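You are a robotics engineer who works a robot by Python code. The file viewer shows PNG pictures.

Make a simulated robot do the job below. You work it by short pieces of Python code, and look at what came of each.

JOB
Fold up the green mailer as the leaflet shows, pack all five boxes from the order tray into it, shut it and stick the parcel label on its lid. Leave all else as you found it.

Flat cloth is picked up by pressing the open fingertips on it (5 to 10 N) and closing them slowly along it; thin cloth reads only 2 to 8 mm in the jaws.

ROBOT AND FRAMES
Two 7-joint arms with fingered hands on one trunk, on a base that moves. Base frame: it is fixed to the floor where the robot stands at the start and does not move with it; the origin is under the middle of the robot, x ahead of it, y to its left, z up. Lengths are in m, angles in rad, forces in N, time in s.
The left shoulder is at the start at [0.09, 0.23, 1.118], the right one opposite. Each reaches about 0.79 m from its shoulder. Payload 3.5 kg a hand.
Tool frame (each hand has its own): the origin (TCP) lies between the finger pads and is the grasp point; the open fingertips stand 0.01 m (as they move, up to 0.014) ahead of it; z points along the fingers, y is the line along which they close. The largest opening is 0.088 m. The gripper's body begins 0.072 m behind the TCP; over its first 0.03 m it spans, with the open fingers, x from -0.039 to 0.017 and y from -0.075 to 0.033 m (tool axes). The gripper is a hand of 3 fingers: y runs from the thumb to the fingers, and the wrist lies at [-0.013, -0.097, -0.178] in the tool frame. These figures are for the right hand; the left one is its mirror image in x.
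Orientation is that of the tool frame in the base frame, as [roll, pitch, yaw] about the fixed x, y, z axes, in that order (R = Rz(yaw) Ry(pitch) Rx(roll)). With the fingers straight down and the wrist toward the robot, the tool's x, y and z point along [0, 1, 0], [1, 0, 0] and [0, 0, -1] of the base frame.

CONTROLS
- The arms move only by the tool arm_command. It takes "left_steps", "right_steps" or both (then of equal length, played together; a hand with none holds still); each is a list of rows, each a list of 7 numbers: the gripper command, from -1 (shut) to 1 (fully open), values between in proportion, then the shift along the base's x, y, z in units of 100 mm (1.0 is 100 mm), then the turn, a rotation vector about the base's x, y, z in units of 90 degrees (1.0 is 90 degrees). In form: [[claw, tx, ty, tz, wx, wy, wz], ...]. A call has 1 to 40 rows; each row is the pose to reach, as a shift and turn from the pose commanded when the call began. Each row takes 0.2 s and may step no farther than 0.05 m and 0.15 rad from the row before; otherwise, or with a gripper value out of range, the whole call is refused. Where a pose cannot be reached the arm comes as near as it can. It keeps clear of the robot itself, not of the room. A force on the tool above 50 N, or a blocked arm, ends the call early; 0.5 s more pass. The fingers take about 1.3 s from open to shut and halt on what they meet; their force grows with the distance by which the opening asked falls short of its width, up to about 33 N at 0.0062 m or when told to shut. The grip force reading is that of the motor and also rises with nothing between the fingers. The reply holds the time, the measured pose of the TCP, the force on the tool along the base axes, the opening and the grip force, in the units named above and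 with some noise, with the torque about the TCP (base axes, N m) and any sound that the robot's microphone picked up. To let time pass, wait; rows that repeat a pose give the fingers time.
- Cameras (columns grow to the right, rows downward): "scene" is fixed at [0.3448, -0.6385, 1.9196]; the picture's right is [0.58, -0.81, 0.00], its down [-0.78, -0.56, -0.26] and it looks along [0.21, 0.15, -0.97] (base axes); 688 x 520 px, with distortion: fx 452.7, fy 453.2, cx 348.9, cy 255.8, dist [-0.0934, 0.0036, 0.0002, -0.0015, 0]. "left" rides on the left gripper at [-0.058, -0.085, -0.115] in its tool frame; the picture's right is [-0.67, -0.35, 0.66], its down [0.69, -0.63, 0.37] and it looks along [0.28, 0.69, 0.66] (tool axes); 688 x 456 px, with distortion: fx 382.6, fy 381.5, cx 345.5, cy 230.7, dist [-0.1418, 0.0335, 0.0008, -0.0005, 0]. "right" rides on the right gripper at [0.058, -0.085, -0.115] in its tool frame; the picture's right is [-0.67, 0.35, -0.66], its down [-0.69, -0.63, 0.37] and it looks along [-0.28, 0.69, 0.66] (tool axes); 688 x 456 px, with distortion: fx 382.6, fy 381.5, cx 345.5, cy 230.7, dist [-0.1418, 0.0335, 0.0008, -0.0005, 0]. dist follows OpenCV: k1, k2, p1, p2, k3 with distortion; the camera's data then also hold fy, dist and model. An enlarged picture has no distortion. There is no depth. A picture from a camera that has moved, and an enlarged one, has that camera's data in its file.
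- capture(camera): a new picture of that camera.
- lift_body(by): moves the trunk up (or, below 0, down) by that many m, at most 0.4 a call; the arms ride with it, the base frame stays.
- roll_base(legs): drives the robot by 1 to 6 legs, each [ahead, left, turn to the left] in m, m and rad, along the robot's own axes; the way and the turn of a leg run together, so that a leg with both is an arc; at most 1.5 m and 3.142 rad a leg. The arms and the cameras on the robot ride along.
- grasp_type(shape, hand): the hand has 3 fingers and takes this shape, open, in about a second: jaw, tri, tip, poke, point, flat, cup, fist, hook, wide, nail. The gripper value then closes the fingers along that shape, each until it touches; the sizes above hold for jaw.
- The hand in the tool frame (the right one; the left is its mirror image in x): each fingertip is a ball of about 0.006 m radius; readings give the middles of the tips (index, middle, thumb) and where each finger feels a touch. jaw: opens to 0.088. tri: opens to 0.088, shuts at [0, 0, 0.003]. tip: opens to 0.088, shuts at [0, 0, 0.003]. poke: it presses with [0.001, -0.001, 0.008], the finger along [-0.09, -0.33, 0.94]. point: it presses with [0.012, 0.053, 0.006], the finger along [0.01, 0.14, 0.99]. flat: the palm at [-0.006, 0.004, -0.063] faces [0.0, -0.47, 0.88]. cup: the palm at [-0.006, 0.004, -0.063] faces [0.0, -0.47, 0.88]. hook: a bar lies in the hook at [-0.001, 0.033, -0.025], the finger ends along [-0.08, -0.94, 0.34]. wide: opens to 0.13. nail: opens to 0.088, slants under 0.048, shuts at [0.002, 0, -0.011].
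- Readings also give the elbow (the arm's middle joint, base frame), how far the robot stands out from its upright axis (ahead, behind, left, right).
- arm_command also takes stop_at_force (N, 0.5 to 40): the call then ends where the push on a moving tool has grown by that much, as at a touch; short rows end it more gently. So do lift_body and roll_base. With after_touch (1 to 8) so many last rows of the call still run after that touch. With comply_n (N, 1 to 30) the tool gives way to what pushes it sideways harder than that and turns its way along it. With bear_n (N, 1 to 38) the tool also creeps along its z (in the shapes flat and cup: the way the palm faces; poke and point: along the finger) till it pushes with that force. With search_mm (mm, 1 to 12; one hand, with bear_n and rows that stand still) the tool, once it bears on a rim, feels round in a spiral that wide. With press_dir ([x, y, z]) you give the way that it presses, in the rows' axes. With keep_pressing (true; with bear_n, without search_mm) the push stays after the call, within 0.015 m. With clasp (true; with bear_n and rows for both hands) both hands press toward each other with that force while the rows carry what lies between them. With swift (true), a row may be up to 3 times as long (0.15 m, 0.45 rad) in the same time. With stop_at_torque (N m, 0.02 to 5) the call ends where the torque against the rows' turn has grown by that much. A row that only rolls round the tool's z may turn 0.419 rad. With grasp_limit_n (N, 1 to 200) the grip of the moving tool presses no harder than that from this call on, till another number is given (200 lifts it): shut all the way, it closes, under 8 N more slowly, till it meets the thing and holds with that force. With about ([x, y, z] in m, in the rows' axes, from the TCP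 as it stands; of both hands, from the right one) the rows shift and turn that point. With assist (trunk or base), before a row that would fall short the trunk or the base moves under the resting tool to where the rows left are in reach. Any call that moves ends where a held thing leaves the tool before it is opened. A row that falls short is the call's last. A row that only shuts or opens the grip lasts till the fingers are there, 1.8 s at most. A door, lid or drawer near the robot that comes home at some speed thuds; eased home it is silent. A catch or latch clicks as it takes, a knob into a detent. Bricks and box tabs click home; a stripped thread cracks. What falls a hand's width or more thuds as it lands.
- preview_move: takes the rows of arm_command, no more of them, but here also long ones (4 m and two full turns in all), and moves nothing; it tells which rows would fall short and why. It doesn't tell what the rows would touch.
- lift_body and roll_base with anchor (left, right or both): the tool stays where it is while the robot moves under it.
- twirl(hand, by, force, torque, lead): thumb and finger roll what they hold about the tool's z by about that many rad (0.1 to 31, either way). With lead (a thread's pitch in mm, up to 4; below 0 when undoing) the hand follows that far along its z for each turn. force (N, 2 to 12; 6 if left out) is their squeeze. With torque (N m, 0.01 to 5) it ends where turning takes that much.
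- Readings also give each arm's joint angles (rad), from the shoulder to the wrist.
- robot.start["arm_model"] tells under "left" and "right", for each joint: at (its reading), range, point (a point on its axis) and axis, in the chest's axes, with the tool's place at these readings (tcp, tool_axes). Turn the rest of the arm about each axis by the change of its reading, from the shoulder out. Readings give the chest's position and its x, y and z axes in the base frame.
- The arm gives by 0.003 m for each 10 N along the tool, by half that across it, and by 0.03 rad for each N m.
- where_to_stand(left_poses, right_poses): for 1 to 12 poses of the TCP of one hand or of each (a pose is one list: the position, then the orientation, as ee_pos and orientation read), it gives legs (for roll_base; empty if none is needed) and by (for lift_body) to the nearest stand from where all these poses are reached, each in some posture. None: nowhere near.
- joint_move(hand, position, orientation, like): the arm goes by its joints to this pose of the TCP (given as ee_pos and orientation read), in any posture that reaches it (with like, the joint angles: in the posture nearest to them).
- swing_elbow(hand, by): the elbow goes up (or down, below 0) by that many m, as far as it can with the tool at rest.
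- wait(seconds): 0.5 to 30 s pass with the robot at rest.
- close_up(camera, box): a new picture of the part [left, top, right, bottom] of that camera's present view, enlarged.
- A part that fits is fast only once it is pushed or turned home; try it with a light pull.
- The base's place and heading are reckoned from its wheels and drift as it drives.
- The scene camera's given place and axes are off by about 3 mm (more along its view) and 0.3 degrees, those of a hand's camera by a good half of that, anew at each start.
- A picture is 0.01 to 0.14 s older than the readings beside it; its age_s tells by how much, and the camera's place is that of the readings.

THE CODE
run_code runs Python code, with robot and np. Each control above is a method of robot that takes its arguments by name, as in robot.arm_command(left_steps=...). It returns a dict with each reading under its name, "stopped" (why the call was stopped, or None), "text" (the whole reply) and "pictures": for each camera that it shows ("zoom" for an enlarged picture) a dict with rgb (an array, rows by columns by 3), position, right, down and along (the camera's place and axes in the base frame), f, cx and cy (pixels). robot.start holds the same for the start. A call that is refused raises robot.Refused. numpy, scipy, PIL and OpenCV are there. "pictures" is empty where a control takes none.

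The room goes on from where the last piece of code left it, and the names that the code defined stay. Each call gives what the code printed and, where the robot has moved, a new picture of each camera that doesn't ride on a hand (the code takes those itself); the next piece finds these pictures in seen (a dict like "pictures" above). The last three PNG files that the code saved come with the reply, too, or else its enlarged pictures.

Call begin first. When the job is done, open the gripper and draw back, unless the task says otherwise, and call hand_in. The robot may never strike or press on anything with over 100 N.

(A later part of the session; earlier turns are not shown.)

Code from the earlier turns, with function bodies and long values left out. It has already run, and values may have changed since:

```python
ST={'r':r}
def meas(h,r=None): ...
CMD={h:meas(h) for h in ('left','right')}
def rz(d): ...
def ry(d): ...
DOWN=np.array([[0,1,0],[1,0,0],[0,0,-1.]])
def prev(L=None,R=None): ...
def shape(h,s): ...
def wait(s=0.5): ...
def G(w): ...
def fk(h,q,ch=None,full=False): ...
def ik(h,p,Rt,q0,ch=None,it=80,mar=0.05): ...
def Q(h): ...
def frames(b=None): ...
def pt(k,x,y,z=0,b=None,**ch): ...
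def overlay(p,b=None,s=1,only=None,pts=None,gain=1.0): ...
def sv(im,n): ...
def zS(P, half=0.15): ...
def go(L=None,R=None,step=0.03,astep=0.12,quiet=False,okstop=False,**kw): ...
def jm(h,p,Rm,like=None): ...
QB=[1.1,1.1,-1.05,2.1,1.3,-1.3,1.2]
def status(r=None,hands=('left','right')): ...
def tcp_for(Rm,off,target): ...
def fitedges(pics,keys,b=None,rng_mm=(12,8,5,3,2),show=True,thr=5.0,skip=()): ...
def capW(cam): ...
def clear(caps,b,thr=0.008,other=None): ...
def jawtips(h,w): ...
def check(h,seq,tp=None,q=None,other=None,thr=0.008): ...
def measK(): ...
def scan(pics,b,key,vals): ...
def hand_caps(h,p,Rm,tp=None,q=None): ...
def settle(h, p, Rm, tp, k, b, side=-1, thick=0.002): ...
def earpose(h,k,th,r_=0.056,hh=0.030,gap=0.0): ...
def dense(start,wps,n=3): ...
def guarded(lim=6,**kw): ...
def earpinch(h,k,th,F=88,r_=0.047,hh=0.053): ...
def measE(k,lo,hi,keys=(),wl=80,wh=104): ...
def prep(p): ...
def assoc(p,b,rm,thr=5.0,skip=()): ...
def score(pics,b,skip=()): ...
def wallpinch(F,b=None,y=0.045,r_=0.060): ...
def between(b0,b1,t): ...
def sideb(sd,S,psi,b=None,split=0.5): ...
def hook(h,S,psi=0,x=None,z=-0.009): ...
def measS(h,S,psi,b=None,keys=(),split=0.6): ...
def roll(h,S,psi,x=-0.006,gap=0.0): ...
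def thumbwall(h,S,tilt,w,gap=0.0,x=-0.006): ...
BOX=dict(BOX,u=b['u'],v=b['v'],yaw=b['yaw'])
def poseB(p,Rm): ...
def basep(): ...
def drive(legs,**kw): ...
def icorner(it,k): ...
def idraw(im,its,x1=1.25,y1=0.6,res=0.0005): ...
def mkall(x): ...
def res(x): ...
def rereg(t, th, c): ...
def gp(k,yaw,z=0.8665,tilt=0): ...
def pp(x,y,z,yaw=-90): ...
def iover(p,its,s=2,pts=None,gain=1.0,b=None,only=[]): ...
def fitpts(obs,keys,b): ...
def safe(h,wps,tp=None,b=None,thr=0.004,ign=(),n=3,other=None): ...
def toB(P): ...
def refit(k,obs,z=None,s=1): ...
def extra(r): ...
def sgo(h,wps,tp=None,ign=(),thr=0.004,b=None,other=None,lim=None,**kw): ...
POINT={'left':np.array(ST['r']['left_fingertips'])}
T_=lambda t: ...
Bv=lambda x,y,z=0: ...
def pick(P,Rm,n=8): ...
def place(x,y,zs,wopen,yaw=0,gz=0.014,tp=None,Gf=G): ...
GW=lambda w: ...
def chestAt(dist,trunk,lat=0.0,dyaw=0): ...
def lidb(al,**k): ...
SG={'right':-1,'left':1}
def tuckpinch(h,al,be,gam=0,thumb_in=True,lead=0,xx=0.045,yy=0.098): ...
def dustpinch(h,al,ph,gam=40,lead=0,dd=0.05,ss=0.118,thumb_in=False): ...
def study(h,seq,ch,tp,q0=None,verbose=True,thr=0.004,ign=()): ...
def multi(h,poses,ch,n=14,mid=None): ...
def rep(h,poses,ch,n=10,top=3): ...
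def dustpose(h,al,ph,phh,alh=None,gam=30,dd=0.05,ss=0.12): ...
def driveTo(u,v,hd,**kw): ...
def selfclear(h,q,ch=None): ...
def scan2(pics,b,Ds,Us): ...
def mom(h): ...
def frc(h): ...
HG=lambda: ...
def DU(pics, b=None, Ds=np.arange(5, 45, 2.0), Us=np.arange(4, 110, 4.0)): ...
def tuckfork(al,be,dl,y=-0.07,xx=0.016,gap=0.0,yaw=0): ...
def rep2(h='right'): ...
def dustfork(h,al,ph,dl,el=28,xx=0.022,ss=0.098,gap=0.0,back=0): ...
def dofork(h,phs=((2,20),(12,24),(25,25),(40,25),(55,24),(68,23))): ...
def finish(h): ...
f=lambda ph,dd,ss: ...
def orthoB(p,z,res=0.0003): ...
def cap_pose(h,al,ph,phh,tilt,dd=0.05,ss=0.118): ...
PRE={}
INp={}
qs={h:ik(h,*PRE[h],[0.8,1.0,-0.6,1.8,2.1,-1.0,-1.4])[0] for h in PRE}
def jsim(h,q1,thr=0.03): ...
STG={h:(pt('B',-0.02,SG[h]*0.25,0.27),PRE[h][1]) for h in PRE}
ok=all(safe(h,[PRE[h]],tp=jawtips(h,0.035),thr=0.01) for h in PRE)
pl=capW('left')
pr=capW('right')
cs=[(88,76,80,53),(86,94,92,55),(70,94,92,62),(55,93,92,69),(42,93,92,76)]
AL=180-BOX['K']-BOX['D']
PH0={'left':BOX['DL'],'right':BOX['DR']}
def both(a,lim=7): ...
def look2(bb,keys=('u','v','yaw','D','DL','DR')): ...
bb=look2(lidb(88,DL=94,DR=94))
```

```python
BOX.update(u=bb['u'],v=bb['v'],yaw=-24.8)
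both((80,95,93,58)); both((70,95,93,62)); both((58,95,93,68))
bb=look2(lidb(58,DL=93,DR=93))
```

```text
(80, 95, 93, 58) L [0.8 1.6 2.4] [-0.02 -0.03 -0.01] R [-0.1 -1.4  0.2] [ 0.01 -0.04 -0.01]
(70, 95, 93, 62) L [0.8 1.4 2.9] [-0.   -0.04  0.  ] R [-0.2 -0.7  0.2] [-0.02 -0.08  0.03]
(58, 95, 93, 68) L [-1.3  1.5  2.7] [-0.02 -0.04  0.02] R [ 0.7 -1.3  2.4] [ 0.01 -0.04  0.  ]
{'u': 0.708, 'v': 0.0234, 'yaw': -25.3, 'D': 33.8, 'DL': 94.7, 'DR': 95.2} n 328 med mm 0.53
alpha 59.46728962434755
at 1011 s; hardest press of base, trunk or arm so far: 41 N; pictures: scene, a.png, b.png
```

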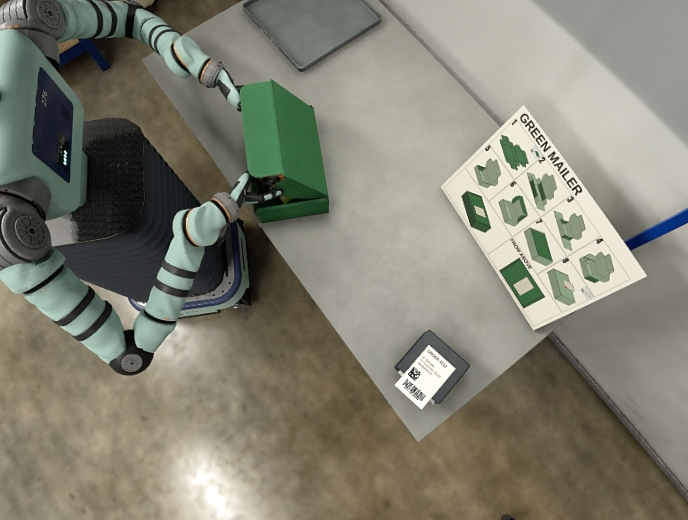

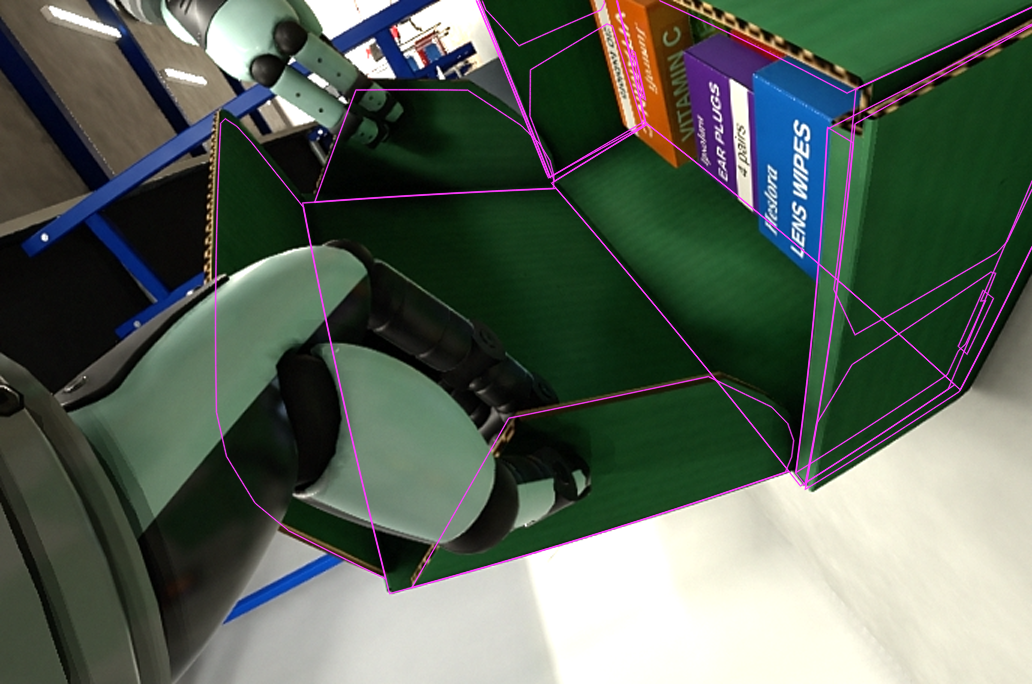

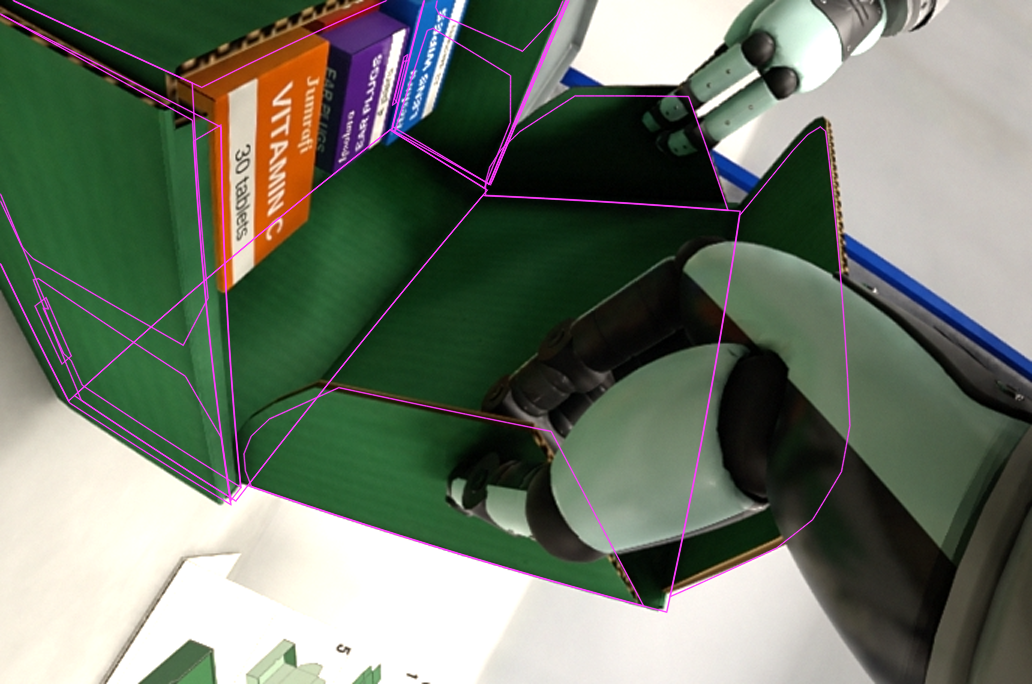

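```python
nx=[(48,93,92,74),(41,92,92,80),(35,92,92,84)]
check('right',[(a,cap_pose('right',*a),lidb(a[0],DL=a[1],DR=a[1])) for a in nx],tp=jawtips('right',0.03),thr=0.012)
check('left',[(a,cap_pose('left',*a),lidb(a[0],DL=a[1],DR=a[1])) for a in nx],tp=jawtips('left',0.03),thr=0.012)
prev(L=[cap_pose('left',*a) for a in nx],R=[cap_pose('right',*a) for a in nx])
both(nx[0])
bb=look2(lidb(48,DL=93,DR=93))
```

```text
(48, 93, 92, 74) [ 0.631 -0.07   0.986] q [ 0.3  0.7 -0.6  2.2  0.4 -0.6 -0.8]  {'palm-U': 11}
(41, 92, 92, 80) [ 0.625 -0.068  0.971] q [ 0.2  0.7 -0.6  2.1  0.3 -0.4 -0.9]  {'palm-U': 10}
(35, 92, 92, 84) [ 0.622 -0.067  0.958] q [ 0.1  0.6 -0.6  2.1  0.1 -0.3 -0.9]  {'palm-U': 8}
(48, 93, 92, 74) [0.729 0.143 0.986] q [ 0.3  0.7 -0.6  2.2  0.3 -0.7 -0.6]  {'palm-U': 11}
(41, 92, 92, 80) [0.724 0.146 0.971] q [ 0.2  0.6 -0.6  2.1  0.1 -0.5 -0.7]  {'palm-U': 10}
(35, 92, 92, 84) [0.721 0.148 0.958] q [ 0.1  0.6 -0.6  2.1 -0.1 -0.4 -0.8]  {'palm-U': 8}
every row is in reach
left fingertips at the last pose, as now bent (base frame): [[0.732, -0.084, 0.954], [0.733, -0.086, 0.968], [0.739, -0.075, 0.958]]
right fingertips at the last pose, as now bent (base frame): [[0.576, -0.251, 0.951], [0.577, -0.253, 0.964], [0.568, -0.259, 0.956]]
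(48, 93, 92, 74) L [0.  0.7 2.4] [ 0.01 -0.02 -0.01] R [-1.  -1.   1.2] [ 0.01 -0.04  0.01]
{'u': 0.7066, 'v': 0.0249, 'yaw': -26.1, 'D': 44.5, 'DL': 92.6, 'DR': 92.8} n 353 med mm 0.57
alpha 48.73341310637296
at 1014 s; hardest press of base, trunk or arm so far: 41 N; pictures: scene, a.png, b.png
```

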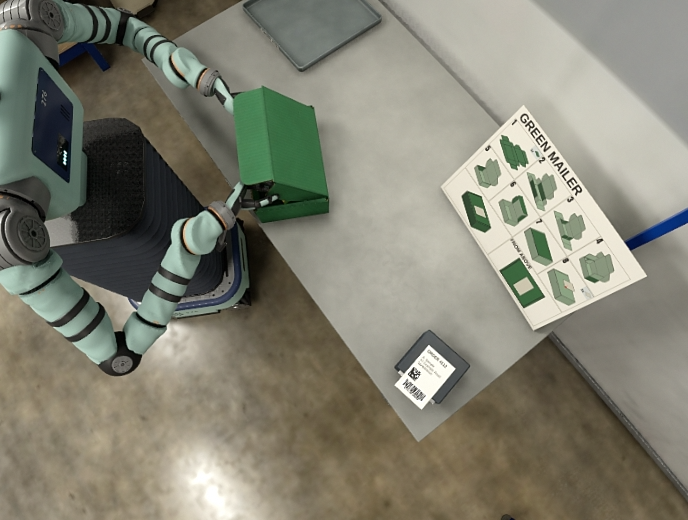

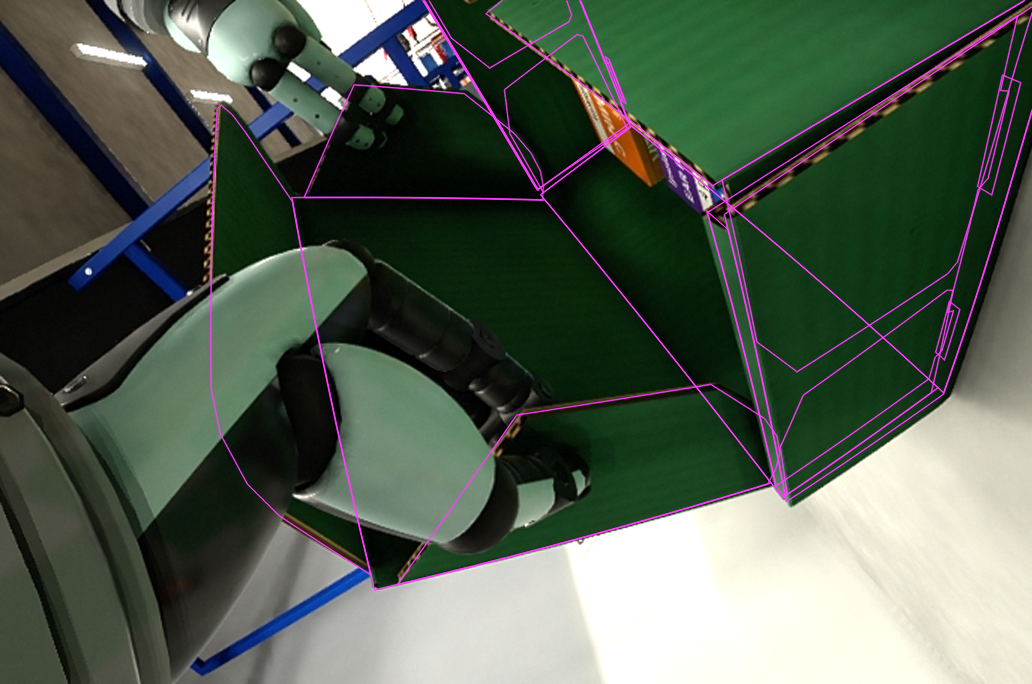

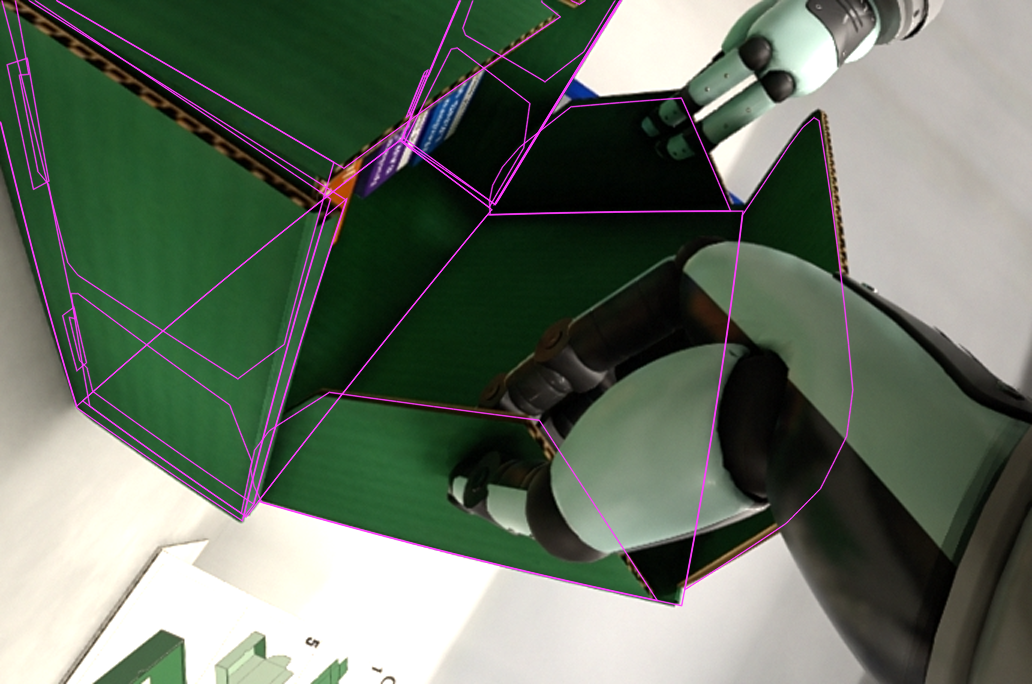

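```python
both(nx[1]); both(nx[2]); wait(2.0)
go(L=(None,None,G(0.022)),R=(None,None,G(0.022)),grasp_limit_n=200); wait(1.0); print(frc('left'),frc('right')); status()
pl=capW('left'); pr=capW('right'); ps=zS(pt('B',0,0,0.1),0.22)
bb=scan([pl,pr,ps],dict(bb,DL=88,DR=88),'D',np.arange(25,62,1.0)); bb=look2(bb,('u','v','yaw','D','U','DL','DR'))
sv(overlay(ps,bb,s=1.5),'c.png')
```

```text
(41, 92, 92, 80) L [-0.5  0.6  2.3] [-0.02 -0.04 -0.02] R [-0.2 -0.4  0. ] [-0.01 -0.09  0.08]
(35, 92, 92, 84) L [0.6 1.3 1.3] [ 0.01 -0.01 -0.02] R [-1.  -0.2  1.6] [-0.03 -0.06  0.01]
L p=[0.7222 0.1477 0.9586] d=[1.  0.1 0.9] z=[ 0.91 -0.39 -0.1 ] y=[-0.39 -0.92  0.01] F=[ 0.4  0.  -0.8] w=0.0216 gf=0.0 q=[ 0.1  0.6 -0.6  2.1 -0.  -0.4 -0.8] 
R p=[ 0.6221 -0.0667  0.9568] d=[ 0.1  0.3 -0.9] z=[ 0.89 -0.44 -0.1 ] y=[ 0.45  0.9  -0.  ] F=[ 0.2  0.2 -0.3] w=0.0214 gf=0.0 q=[ 0.1  0.6 -0.6  2.1  0.1 -0.3 -0.9] 
[-0.8  0.2 -0.1] [-0.2  0.1  0.2]
L p=[0.7222 0.1477 0.9585] d=[1.  0.1 0.8] z=[ 0.91 -0.39 -0.1 ] y=[-0.39 -0.92  0.01] F=[-0.7  0.5 -0.1] w=0.0216 gf=0.0 q=[ 0.1  0.6 -0.6  2.1 -0.  -0.4 -0.8] 
R p=[ 0.6221 -0.0667  0.9568] d=[ 0.1  0.3 -0.9] z=[ 0.89 -0.44 -0.1 ] y=[ 0.45  0.9  -0.  ] F=[-0.2  0.2  0.2] w=0.0214 gf=0.1 q=[ 0.1  0.6 -0.6  2.1  0.1 -0.3 -0.9] 
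{'u': 0.7131, 'v': 0.0214, 'yaw': -24.6, 'D': 52.1, 'U': 52.6, 'DL': 88.6, 'DR': 91.2} n 258 med mm 0.38
alpha 41.1307483485793
at 1022 s; hardest press of base, trunk or arm so far: 41 N; pictures: scene, a.png, b.png, c.png
```

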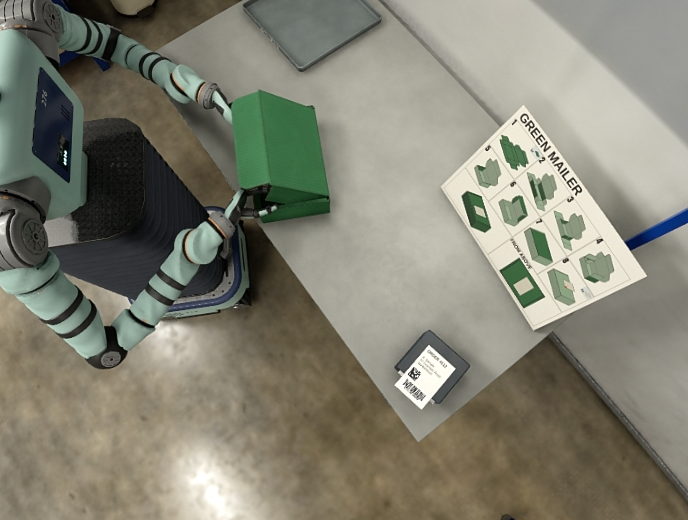

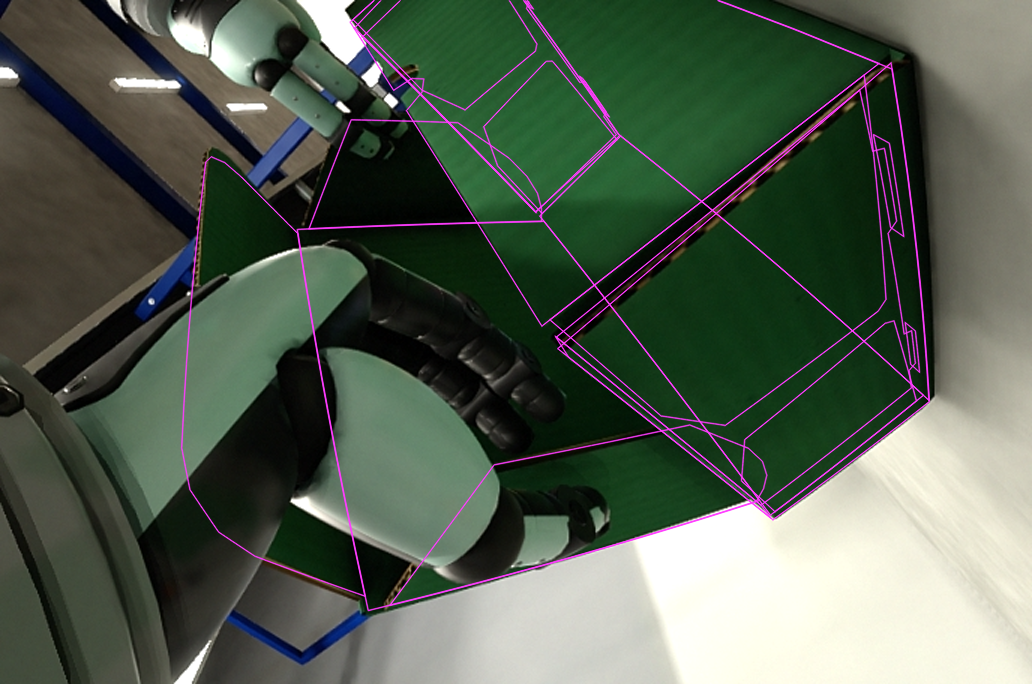

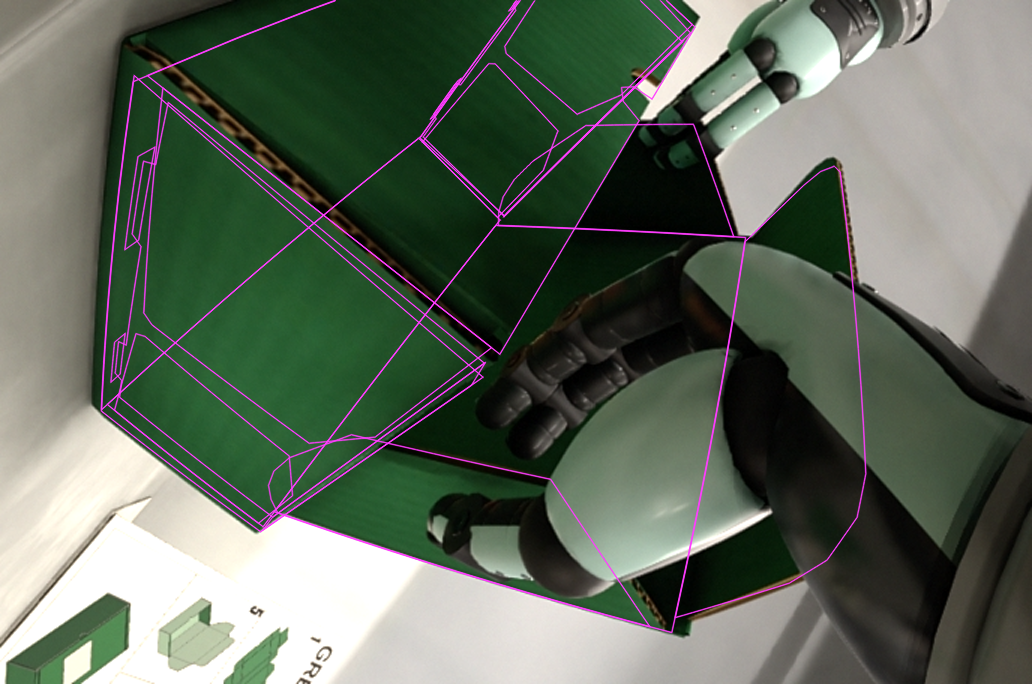

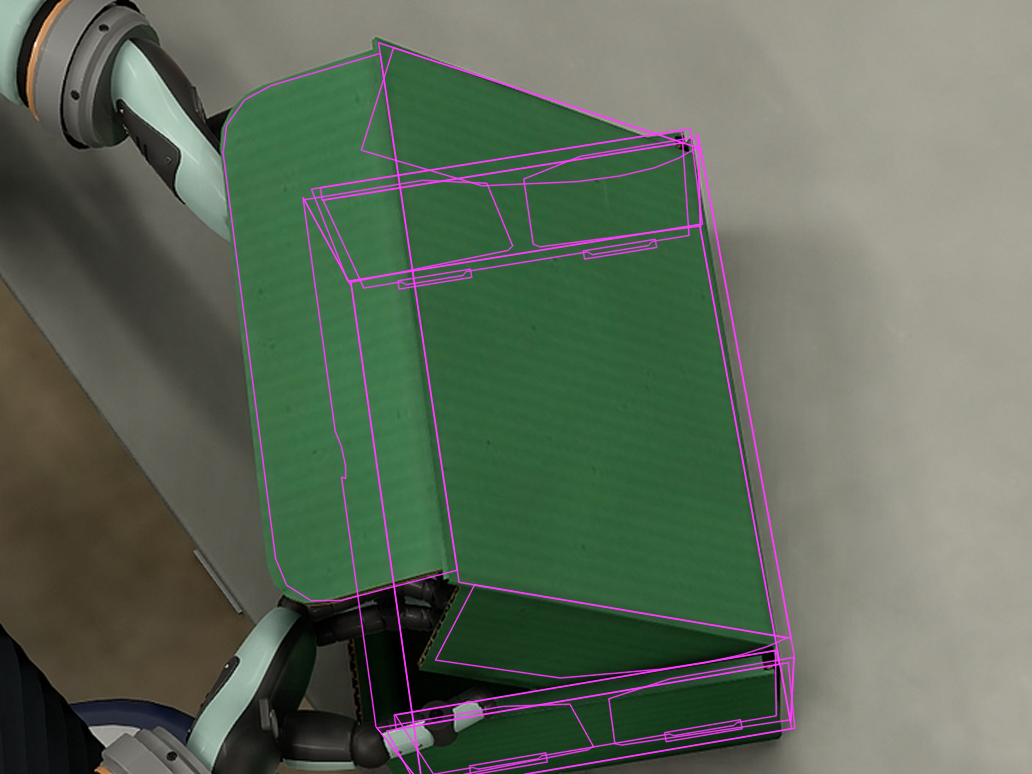

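```python
BOX.update(u=0.7075,v=0.024,yaw=-25.2,D=51.0,U=54.0,DL=88.0,DR=88.0)
W_={h:[(CMD[h][0]+Bv(-0.035,0,0.002),CMD[h][1]),(CMD[h][0]+Bv(-0.045,SG[h]*0.07,0.01),CMD[h][1]),(CMD[h][0]+Bv(-0.01,SG[h]*0.14,0.09),PRE[h][1])] for h in PRE}
ok=all([safe(h,W_[h],thr=0.003) for h in PRE]); assert ok
guarded(4,L=W_['left'][:2],R=W_['right'][:2],quiet=True); go(L=W_['left'][2],R=W_['right'][2])
wait(0.5); pl=capW('left'); pr=capW('right'); ps=zS(pt('B',0,0,0.1),0.22)
bb=fitedges([pl,pr,ps],['u','v','yaw','K','F','D','U','DL','DR'],BOX,rng_mm=(8,5,3,2)); print(180-bb['K']-bb['D'])
sv(overlay(pl,bb,s=1.5,gain=1.3),'a.png'); sv(overlay(pr,bb,s=1.5,gain=1.3),'b.png'); sv(overlay(ps,bb,s=1.5),'c.png')
```

```text
L p=[0.7732 0.2771 1.0491] d=[ 1.4 -1.4  1.4] z=[ 0.49 -0.62 -0.61] y=[-0.78 -0.62  0.01] F=[ 0.5  1.  -0.1] w=0.0216 gf=0.2 q=[ 1.5  1.7 -1.8  2.  -0.2  0.6  0.1] 
R p=[ 0.5529 -0.1906  1.0461] d=[-0.5 -1.2 -1.6] z=[ 0.79 -0.05 -0.61] y=[0.06 1.   0.  ] F=[-0.7  0.3  0. ] w=0.0214 gf=0.0 q=[ 1.5  1.7 -1.8  2.  -0.2  0.6  0.1] 
{'u': 0.7068, 'v': 0.0236, 'yaw': -25.3, 'K': 85.4, 'F': 86.9, 'D': 52.7, 'U': 55.9, 'DL': 92.4, 'DR': 87.5} n 840 med mm 0.44
41.91693682047312
at 1030 s; hardest press of base, trunk or arm so far: 41 N; pictures: scene, a.png, b.png, c.png
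```

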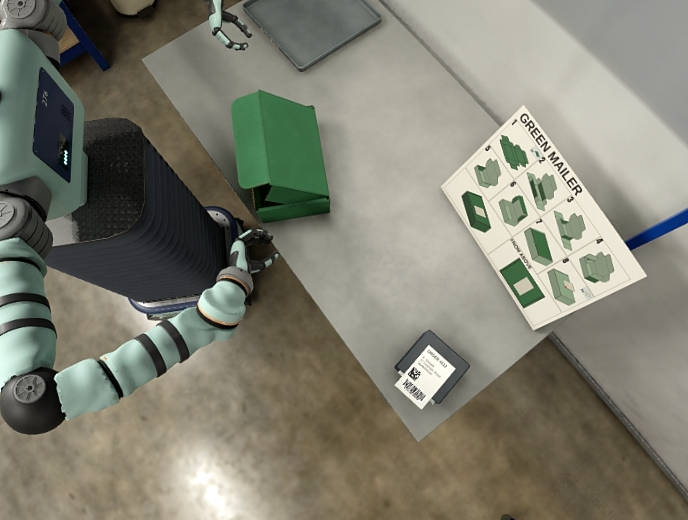

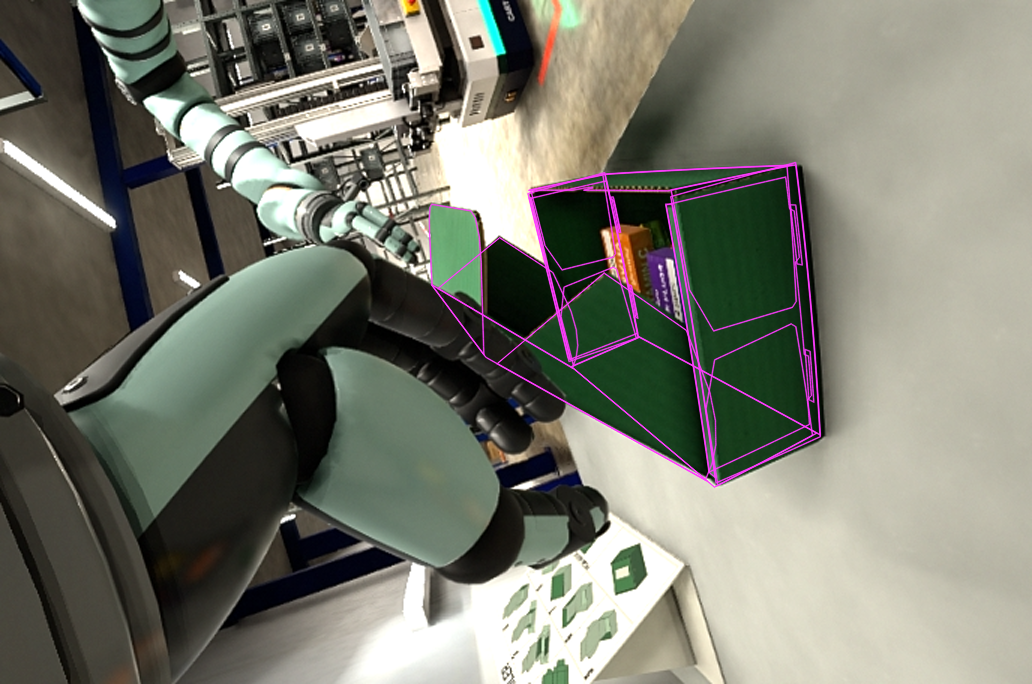

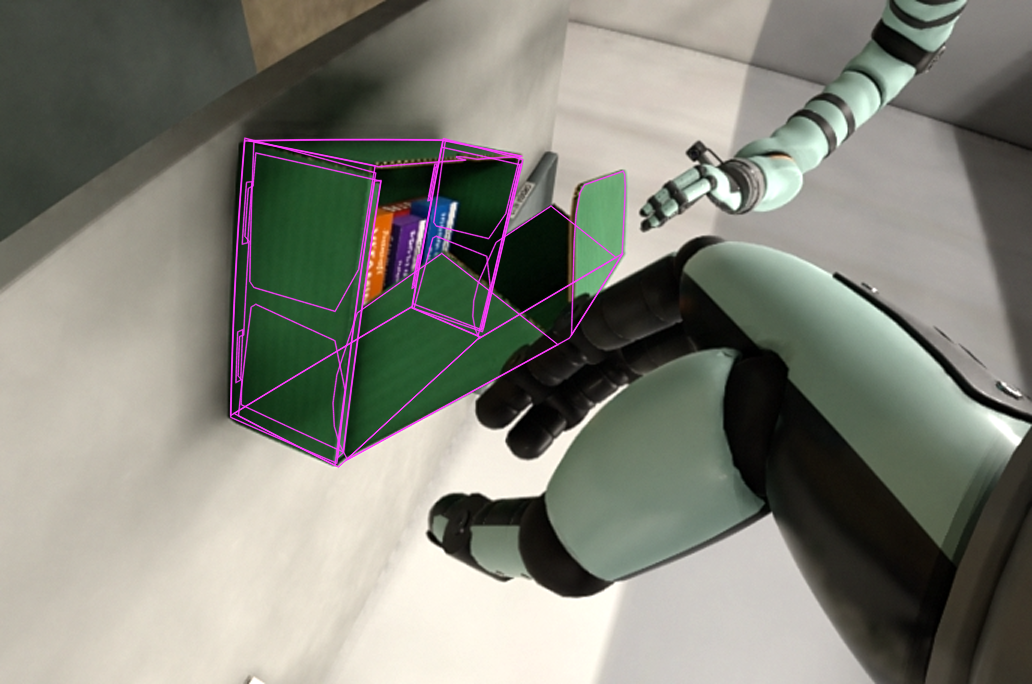

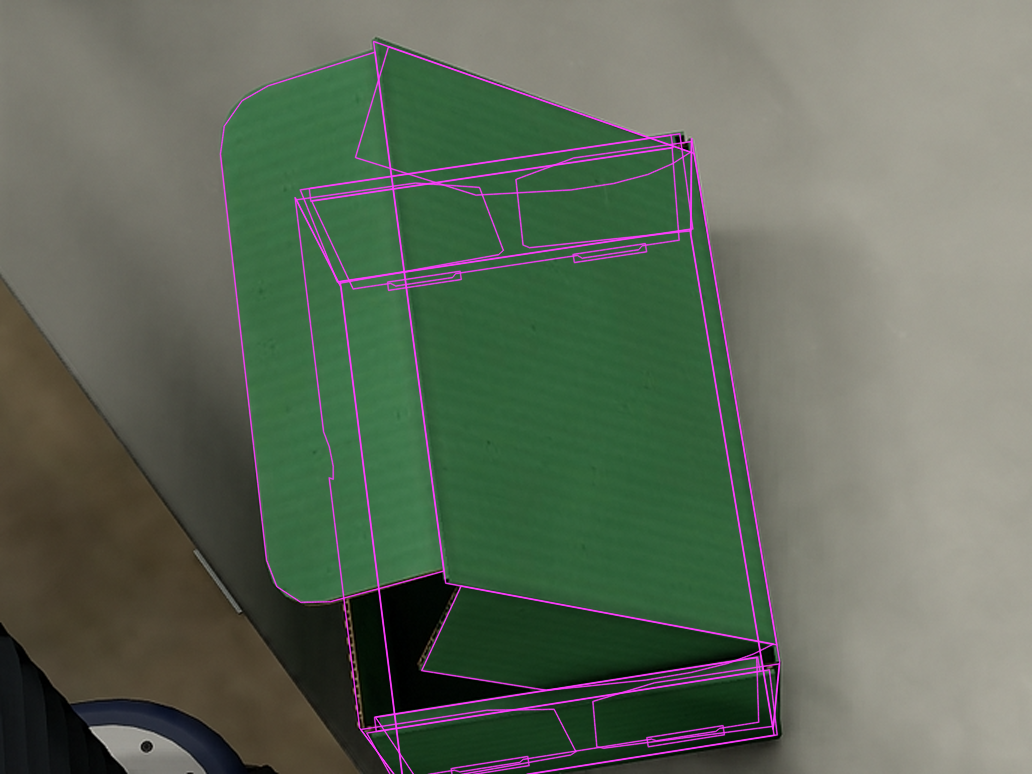

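```python
BOX.update(bb); BOX.update(DL=88,DR=88); AL=180-BOX['K']-BOX['D']
shape('left','point'); shape('right','point'); wait(0.6); print(ST['r']['left_fingertips'],ST['r']['right_fingertips'])
PT={h:np.array([-SG[h]*0.012,0.0536,0.0002]) for h in SG}
RRp=rz(BOX['yaw']+28)@ry(-35)@DOWN; RLp=rz(BOX['yaw']-70)@ry(-22)@DOWN
def rp(al,be,d=0.052,gap=0): return (tcp_for(RRp,PT['right'],pt('U',d,0.0,-0.008-gap,b=lidb(al,U=be))),RRp)
def lp(al,s=0.06,gap=0): return (tcp_for(RLp,PT['left'],pt('D',s,0.025,-0.008-gap,b=lidb(al))),RLp)
tr=[(AL,56),(40,70),(37,85),(33,96),(28,100),(23,100)]
ql=QB;qr=QB
for al,be in tr:
    b_=lidb(al,U=be); ql,e=ik('left',*lp(al),ql); o=hand_caps('left',*lp(al),POINT['left'],ql)
    print('L',ql.round(1),round(e,3),clear(o,b_,0.012)); qr=check('right',[((round(al),be),rp(al,be),b_)],tp=POINT['right'],q=qr,other=o,thr=0.012)
print(check('left',[(a,lp(a),lidb(a,U=88)) for a in (10,0)],tp=POINT['left'],q=ql,thr=0.012))
STG={'left':(pt('B',0.0,0.22,0.24),RLp),'right':(pt('B',-0.09,-0.20,0.25),RRp)}
for h in STG:
    qs[h]=ik(h,*STG[h],[0.7,1.1,-0.6,2.0,1.3,-0.9,0.5])[0]; print(qs[h].round(2),selfclear(h,qs[h])); jsim(h,qs[h])
```

```text
left point [[-0.0119, 0.0552, -0.0021], [0.0084, -0.0064, -0.0427], [-0.0151, 0.0295, -0.0219]] 0.0
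right point [[0.0123, 0.056, -0.0007], [-0.0085, -0.0064, -0.0434], [0.0162, 0.028, -0.023]] 0.0003
[[-0.0121, 0.0525, -0.0001], [0.0081, -0.0059, -0.0482], [-0.0154, 0.0259, -0.0233]] [[0.0124, 0.0527, 0.0003], [-0.0083, -0.006, -0.0476], [0.0153, 0.0261, -0.0235]]
L [ 1.   0.8 -1.   1.4  2.1 -0.7 -0.6] 0.0 {'tbase-D': -8, 'f0d-D': -1, 'f1d-D': 12, 'tp-D': -7, 'td-D': -3, 'tbase-DL': -7, 'tp-DL': -3}
(42, 56) [0.587 0.046 1.005] q [ 0.7  0.8 -1.1  2.5  0.2 -1.4  1.6]  {'f0d-U': -1, 'f1p-U': 10, 'f1d-U': 11}
L [ 1.   0.8 -1.   1.5  2.1 -0.7 -0.6] 0.0 {'tbase-D': -7, 'f0d-D': -1, 'tp-D': -6, 'td-D': -3, 'tbase-DL': -6, 'tp-DL': -3}
(40, 70) [0.587 0.046 0.986] q [ 0.7  0.8 -1.1  2.4  0.1 -1.3  1.6]  {'f0d-U': -1}
L [ 1.   0.8 -1.   1.5  2.1 -0.7 -0.6] 0.0 {'tbase-D': -5, 'f0d-D': -1, 'tp-D': -5, 'td-D': -1, 'tbase-DL': -4, 'tp-DL': -2}
(37, 85) [0.59  0.045 0.965] q [ 0.6  0.8 -1.2  2.4  0.  -1.3  1.6]  {'f0d-U': -1}
L [ 1.   0.8 -1.   1.5  2.1 -0.7 -0.6] 0.0 {'tbase-D': -3, 'f0d-D': -1, 'tp-D': -3, 'td-D': 0, 'tbase-DL': -2, 'tp-DL': 0}
(33, 96) [0.593 0.043 0.947] q [ 0.6  0.8 -1.2  2.3 -0.  -1.2  1.6]  {'f0d-U': -1}
L [ 1.   0.8 -1.   1.5  2.  -0.7 -0.6] 0.0 {'tbase-D': 0, 'f0d-D': -1, 'tp-D': 0, 'td-D': 2, 'tbase-DL': 1, 'tp-DL': 2}
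(28, 100) [0.593 0.043 0.93 ] q [ 0.6  0.8 -1.2  2.3 -0.1 -1.2  1.7]  {'f0d-U': -1}
L [ 1.   0.8 -1.   1.5  2.  -0.7 -0.6] 0.0 {'tbase-D': 3, 'f0d-D': -1, 'tp-D': 2, 'td-D': 4, 'tbase-DL': 4, 'tp-DL': 4}
(23, 100) [0.591 0.044 0.915] q [ 0.6  0.8 -1.2  2.2 -0.2 -1.2  1.7]  {'f0d-U': -1}
10 [0.763 0.081 0.929] q [ 0.9  0.8 -1.   1.5  2.  -0.7 -0.7]  {'tbase-D': 10, 'f0d-D': -1, 'tp-D': 7, 'td-D': 7, 'tbase-DL': 11, 'tp-DL': 10}
0 [0.761 0.082 0.919] q [ 0.9  0.8 -1.   1.5  2.  -0.7 -0.7]  {'f0d-D': -1, 'tp-D': 10, 'td-D': 10}
[ 0.9061  0.801  -1.001   1.4818  2.0214 -0.6605 -0.6823]
[ 0.81  1.19 -0.52  1.7   2.36 -1.16 -0.47] 0.01
left jsim worst 1 zmin 1.051
[ 0.18  1.01  0.    2.46  1.1  -1.04  0.71] 0.021
   [-0.03 -0.18  0.21] {'f0d-D': 24, 'f0d-U': 24}
right jsim worst 0.024 zmin 1.047
at 1033 s; hardest press of base, trunk or arm so far: 41 N; pictures: scene
```

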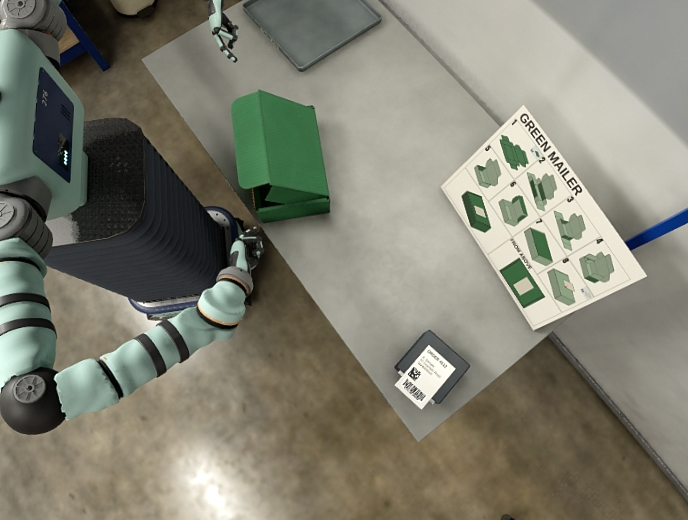

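```python
RRp=rz(BOX['yaw']+45)@ry(-30)@DOWN; RLp=rz(BOX['yaw']-92)@ry(-6)@DOWN
ql=QB;qr=QB
for al,be in tr:
    b_=lidb(al,U=be); ql,e=ik('left',*lp(al),ql); o=hand_caps('left',*lp(al),POINT['left'],ql)
    print('L',ql.round(1),round(e,3),clear(o,b_,0.010)); qr=check('right',[((round(al),be),rp(al,be),b_)],tp=POINT['right'],q=qr,other=o,thr=0.010)
STG={'left':(pt('B',0.02,0.22,0.24),RLp),'right':(pt('B',-0.10,-0.22,0.25),RRp)}
for h in STG:
    qs[h]=ik(h,*STG[h],[0.7,1.1,-0.6,2.0,1.3,-0.9,0.5])[0]; print(qs[h].round(2),selfclear(h,qs[h]))
    if jsim(h,qs[h])>0.02: jm(h,*STG[h],like=qs[h])
prev(L=[(lp(AL)[0]+[0,0,0.08],RLp),lp(AL,gap=0.01)]+[lp(a) for a,b_ in tr]+[lp(0)],R=[(rp(AL,56)[0]+[0,0,0.05],RRp),rp(AL,56,gap=0.01)]+[rp(*a) for a in tr]+[rp(*tr[-1])])
```

```text
L [ 1.2  0.6 -1.   1.   2.3 -1.4 -0.7] 0.0 {'f0d-D': -1}
(42, 56) [0.591 0.033 1.008] q [ 0.7  1.  -1.   2.4  0.5 -0.9  1.2]  {'f0d-U': -1}
L [ 1.2  0.6 -1.   1.   2.3 -1.4 -0.7] 0.0 {'f0d-D': -1}
(40, 70) [0.591 0.033 0.99 ] q [ 0.7  1.  -1.   2.3  0.4 -0.9  1.1]  {'f0d-U': -1}
L [ 1.2  0.6 -1.   1.   2.3 -1.4 -0.7] 0.0 {'f0d-D': -1}
(37, 85) [0.593 0.032 0.969] q [ 0.6  0.9 -1.   2.3  0.4 -0.8  1.1]  {'f0d-U': -1}
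L [ 1.2  0.6 -1.   1.   2.3 -1.4 -0.7] 0.0 {'f0d-D': -1}
(33, 96) [0.596 0.03  0.95 ] q [ 0.6  0.9 -1.   2.2  0.3 -0.7  1.1]  {'f0d-U': -1}
L [ 1.2  0.6 -1.   1.1  2.3 -1.4 -0.7] 0.0 {'f0d-D': -1}
(28, 100) [0.596 0.03  0.934] q [ 0.6  0.9 -1.   2.2  0.3 -0.7  1.1]  {'f0d-U': -1}
L [ 1.2  0.6 -1.   1.1  2.3 -1.4 -0.7] 0.0 {'f0d-D': -1}
(23, 100) [0.594 0.031 0.919] q [ 0.5  0.9 -1.   2.2  0.2 -0.7  1.1]  {'f0d-U': -1}
[ 1.17  1.03 -0.76  1.34  2.57 -1.73 -0.53] -0.02
left jsim worst 1 zmin 1.051
L p=[0.8192 0.2144 1.0927] d=[0. 0. 0.] z=[-0.05 -0.1  -0.99] y=[-0.46 -0.88  0.11] F=[-0.8 -0.2 -0.7] w=0.0806 gf=0.0 q=[ 1.2  1.  -0.8  1.4  2.6 -1.7 -0.5] 
[ 0.16  1.64 -0.17  2.31  1.72 -0.33  0.01] 0.021
right jsim worst 1 zmin 1.047
R p=[ 0.5222 -0.1335  1.1022] d=[0. 0. 0.] z=[ 0.47  0.16 -0.87] y=[0.82 0.29 0.5 ] F=[-1.  -0.3  0.1] w=0.0 gf=0.1 q=[ 0.2  1.6 -0.2  2.3  1.7 -0.3  0.1] 
every row is in reach
left fingertips at the last pose, as now bent (base frame): [[0.72, -0.195, 0.939], [0.779, -0.164, 0.981], [0.738, -0.172, 0.959]]
right fingertips at the last pose, as now bent (base frame): [[0.622, -0.136, 0.947], [0.547, -0.159, 0.958], [0.587, -0.135, 0.953]]
at 1039 s; hardest press of base, trunk or arm so far: 41 N; pictures: scene
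```

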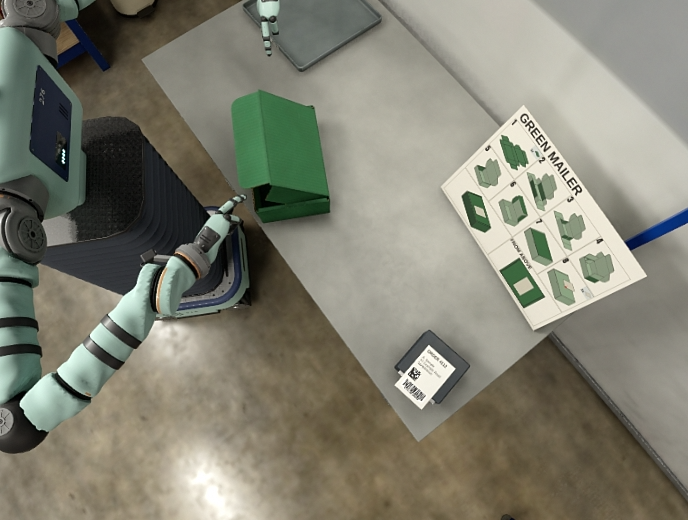

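```python
sgo('left',[(lp(AL)[0]+[0,0,0.08],RLp),lp(AL,gap=0.008)],tp=POINT['left'],thr=0.004)
r=go(L=lp(AL,gap=-0.005),step=0.003,stop_at_force=1.5,quiet=True); 
def tipin(h,k,b): 
    p,Rm=meas(h); return (np.linalg.inv(frames(b)[k])@np.r_[p+Rm@np.array(ST['r'][h+'_fingertips'][0]),1])[:3].round(4)
print('left tip in D',tipin('left','D',BOX),r['stopped'] is not None)
o=hand_caps('left',*meas('left'),None,Q('left'))
sgo('right',[(rp(AL,56)[0]+[0,0,0.05],RRp),rp(AL,56,gap=0.006)],tp=POINT['right'],thr=0.003,other=o)
wait(0.5); pl=capW('left'); pr=capW('right'); ps=zS(pt('B',0,0,0.1),0.22)
bb=fitedges([pl,pr,ps],['u','v','yaw','D','U'],BOX,rng_mm=(6,5,3,2)); print(180-bb['K']-bb['D'])
sv(overlay(pl,bb,s=1,gain=1.3),'a.png'); sv(overlay(pr,bb,s=1.5,gain=1.3),'b.png')
```

```text
L p=[0.8034 0.0636 0.9753] d=[ 0.2 -0.6 -1.9] z=[-0.05 -0.08 -1.  ] y=[-0.46 -0.88  0.1 ] F=[-0.2 -0.5  0.3] w=0.0806 gf=0.1 q=[ 1.2  0.5 -0.8  1.   2.2 -1.5 -0.7] 
  >> stopped in row 5 (left hand): the force on the tool changed by as much as was asked; the commanded pose now lies on the row's line, as far along as the tool got
left tip in D [ 0.0599  0.0268 -0.0057] True
R p=[0.5926 0.0351 1.0149] d=[3.1 1.7 0.6] z=[ 0.47  0.16 -0.87] y=[0.82 0.29 0.5 ] F=[-0.3  0.3 -0.5] w=0.0 gf=0.1 q=[ 0.5  0.8 -0.7  2.4  0.7 -1.   0.8] 
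{'u': 0.7054, 'v': 0.0255, 'yaw': -25.7, 'D': 52.4, 'U': 59.1} n 485 med mm 0.5
42.15044423190839
at 1047 s; hardest press of base, trunk or arm so far: 41 N; pictures: scene, a.png, b.png
```

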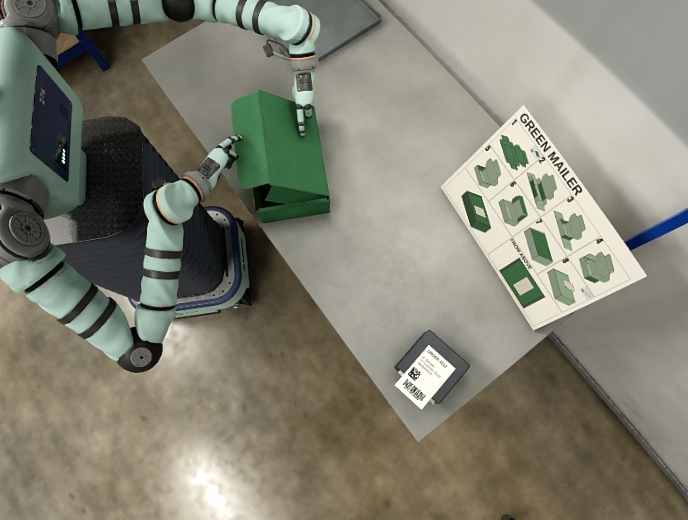

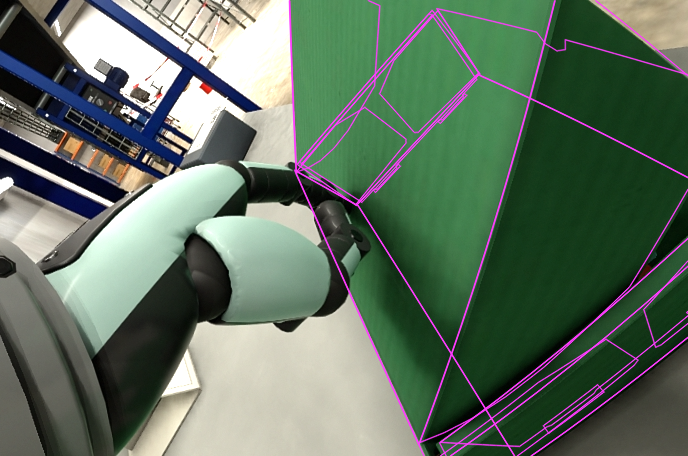

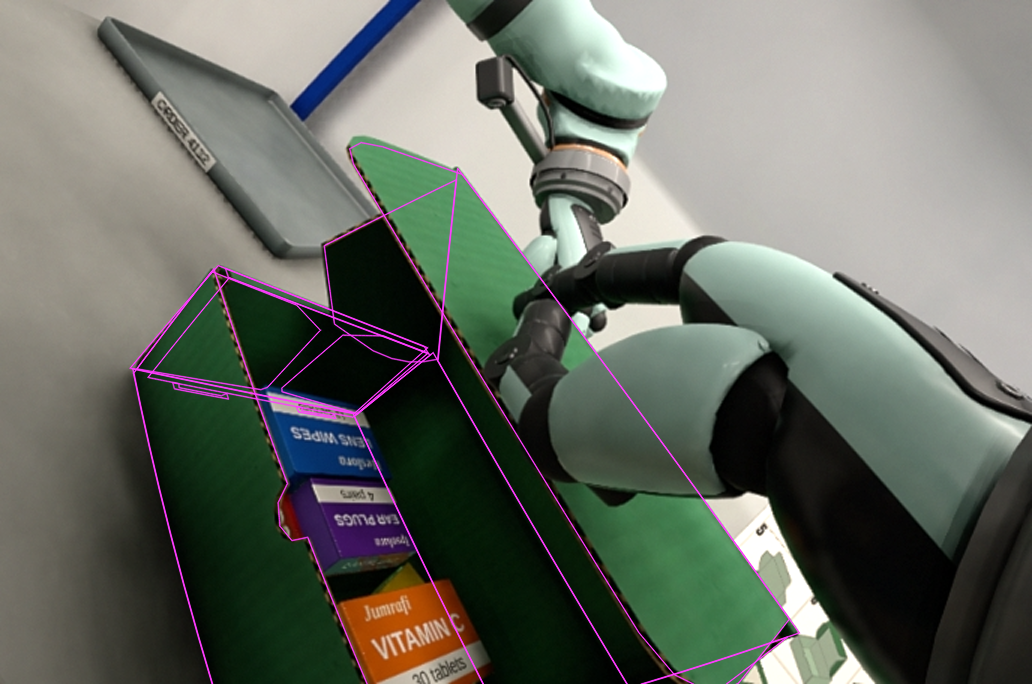

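```python
def two(al,be,lim=9,d=0.052):
    guarded(lim,L=lp(al,gap=-0.001),R=rp(al,be,d=d,gap=-0.001),step=0.005,quiet=True); wait(0.5); print((al,be),'L',frc('left'),'R',frc('right'))
for a in [(40.5,58),(39.5,70),(37,85),(33,96)]: two(*a)
def look3(al,be,keys=('u','v','yaw','D','U')):
    pl=capW('left'); pr=capW('right'); ps=zS(pt('B',0,0,0.08),0.2); P_=[pl,pr,ps]
    b0=lidb(al,U=be); b0=scan2(P_,b0,b0['D']+np.arange(-4,6.1,1),be+np.arange(-12,7,2.0))
    bb=fitedges(P_,list(keys),b0,rng_mm=(6,5,3,2)); print('alpha',180-bb['K']-bb['D'],'tip',toB(pt('U',0.071,0,0,b=bb))-toB(pt('F',0.0774,0,0,b=bb)))
    sv(overlay(pl,bb,s=1,gain=1.3),'a.png'); sv(overlay(pr,bb,s=1.5,gain=1.5),'b.png'); sv(overlay(ps,bb,s=1),'c.png'); return bb
bb=look3(33,96)
```

```text
(40.5, 58) L [-0.2 -0.1  0. ] R [-0.1 -0.5  1.2]
(39.5, 70) L [-0.3 -0.6  0.3] R [-0.6 -0.2  1.5]
(37, 85) L [-0.8  0.  -0.2] R [-1.6  0.6  2.7]
(33, 96) L [1.4 0.4 0.9] R [-2.3 -0.3  1.1]
{'u': 0.7148, 'v': 0.0199, 'yaw': -25.1, 'D': 64.6, 'U': 82.2} n 459 med mm 0.7
alpha 29.97327582294899 tip [-0.0077 -0.      0.0261]
at 1054 s; hardest press of base, trunk or arm so far: 41 N; pictures: scene, a.png, b.png, c.png
```

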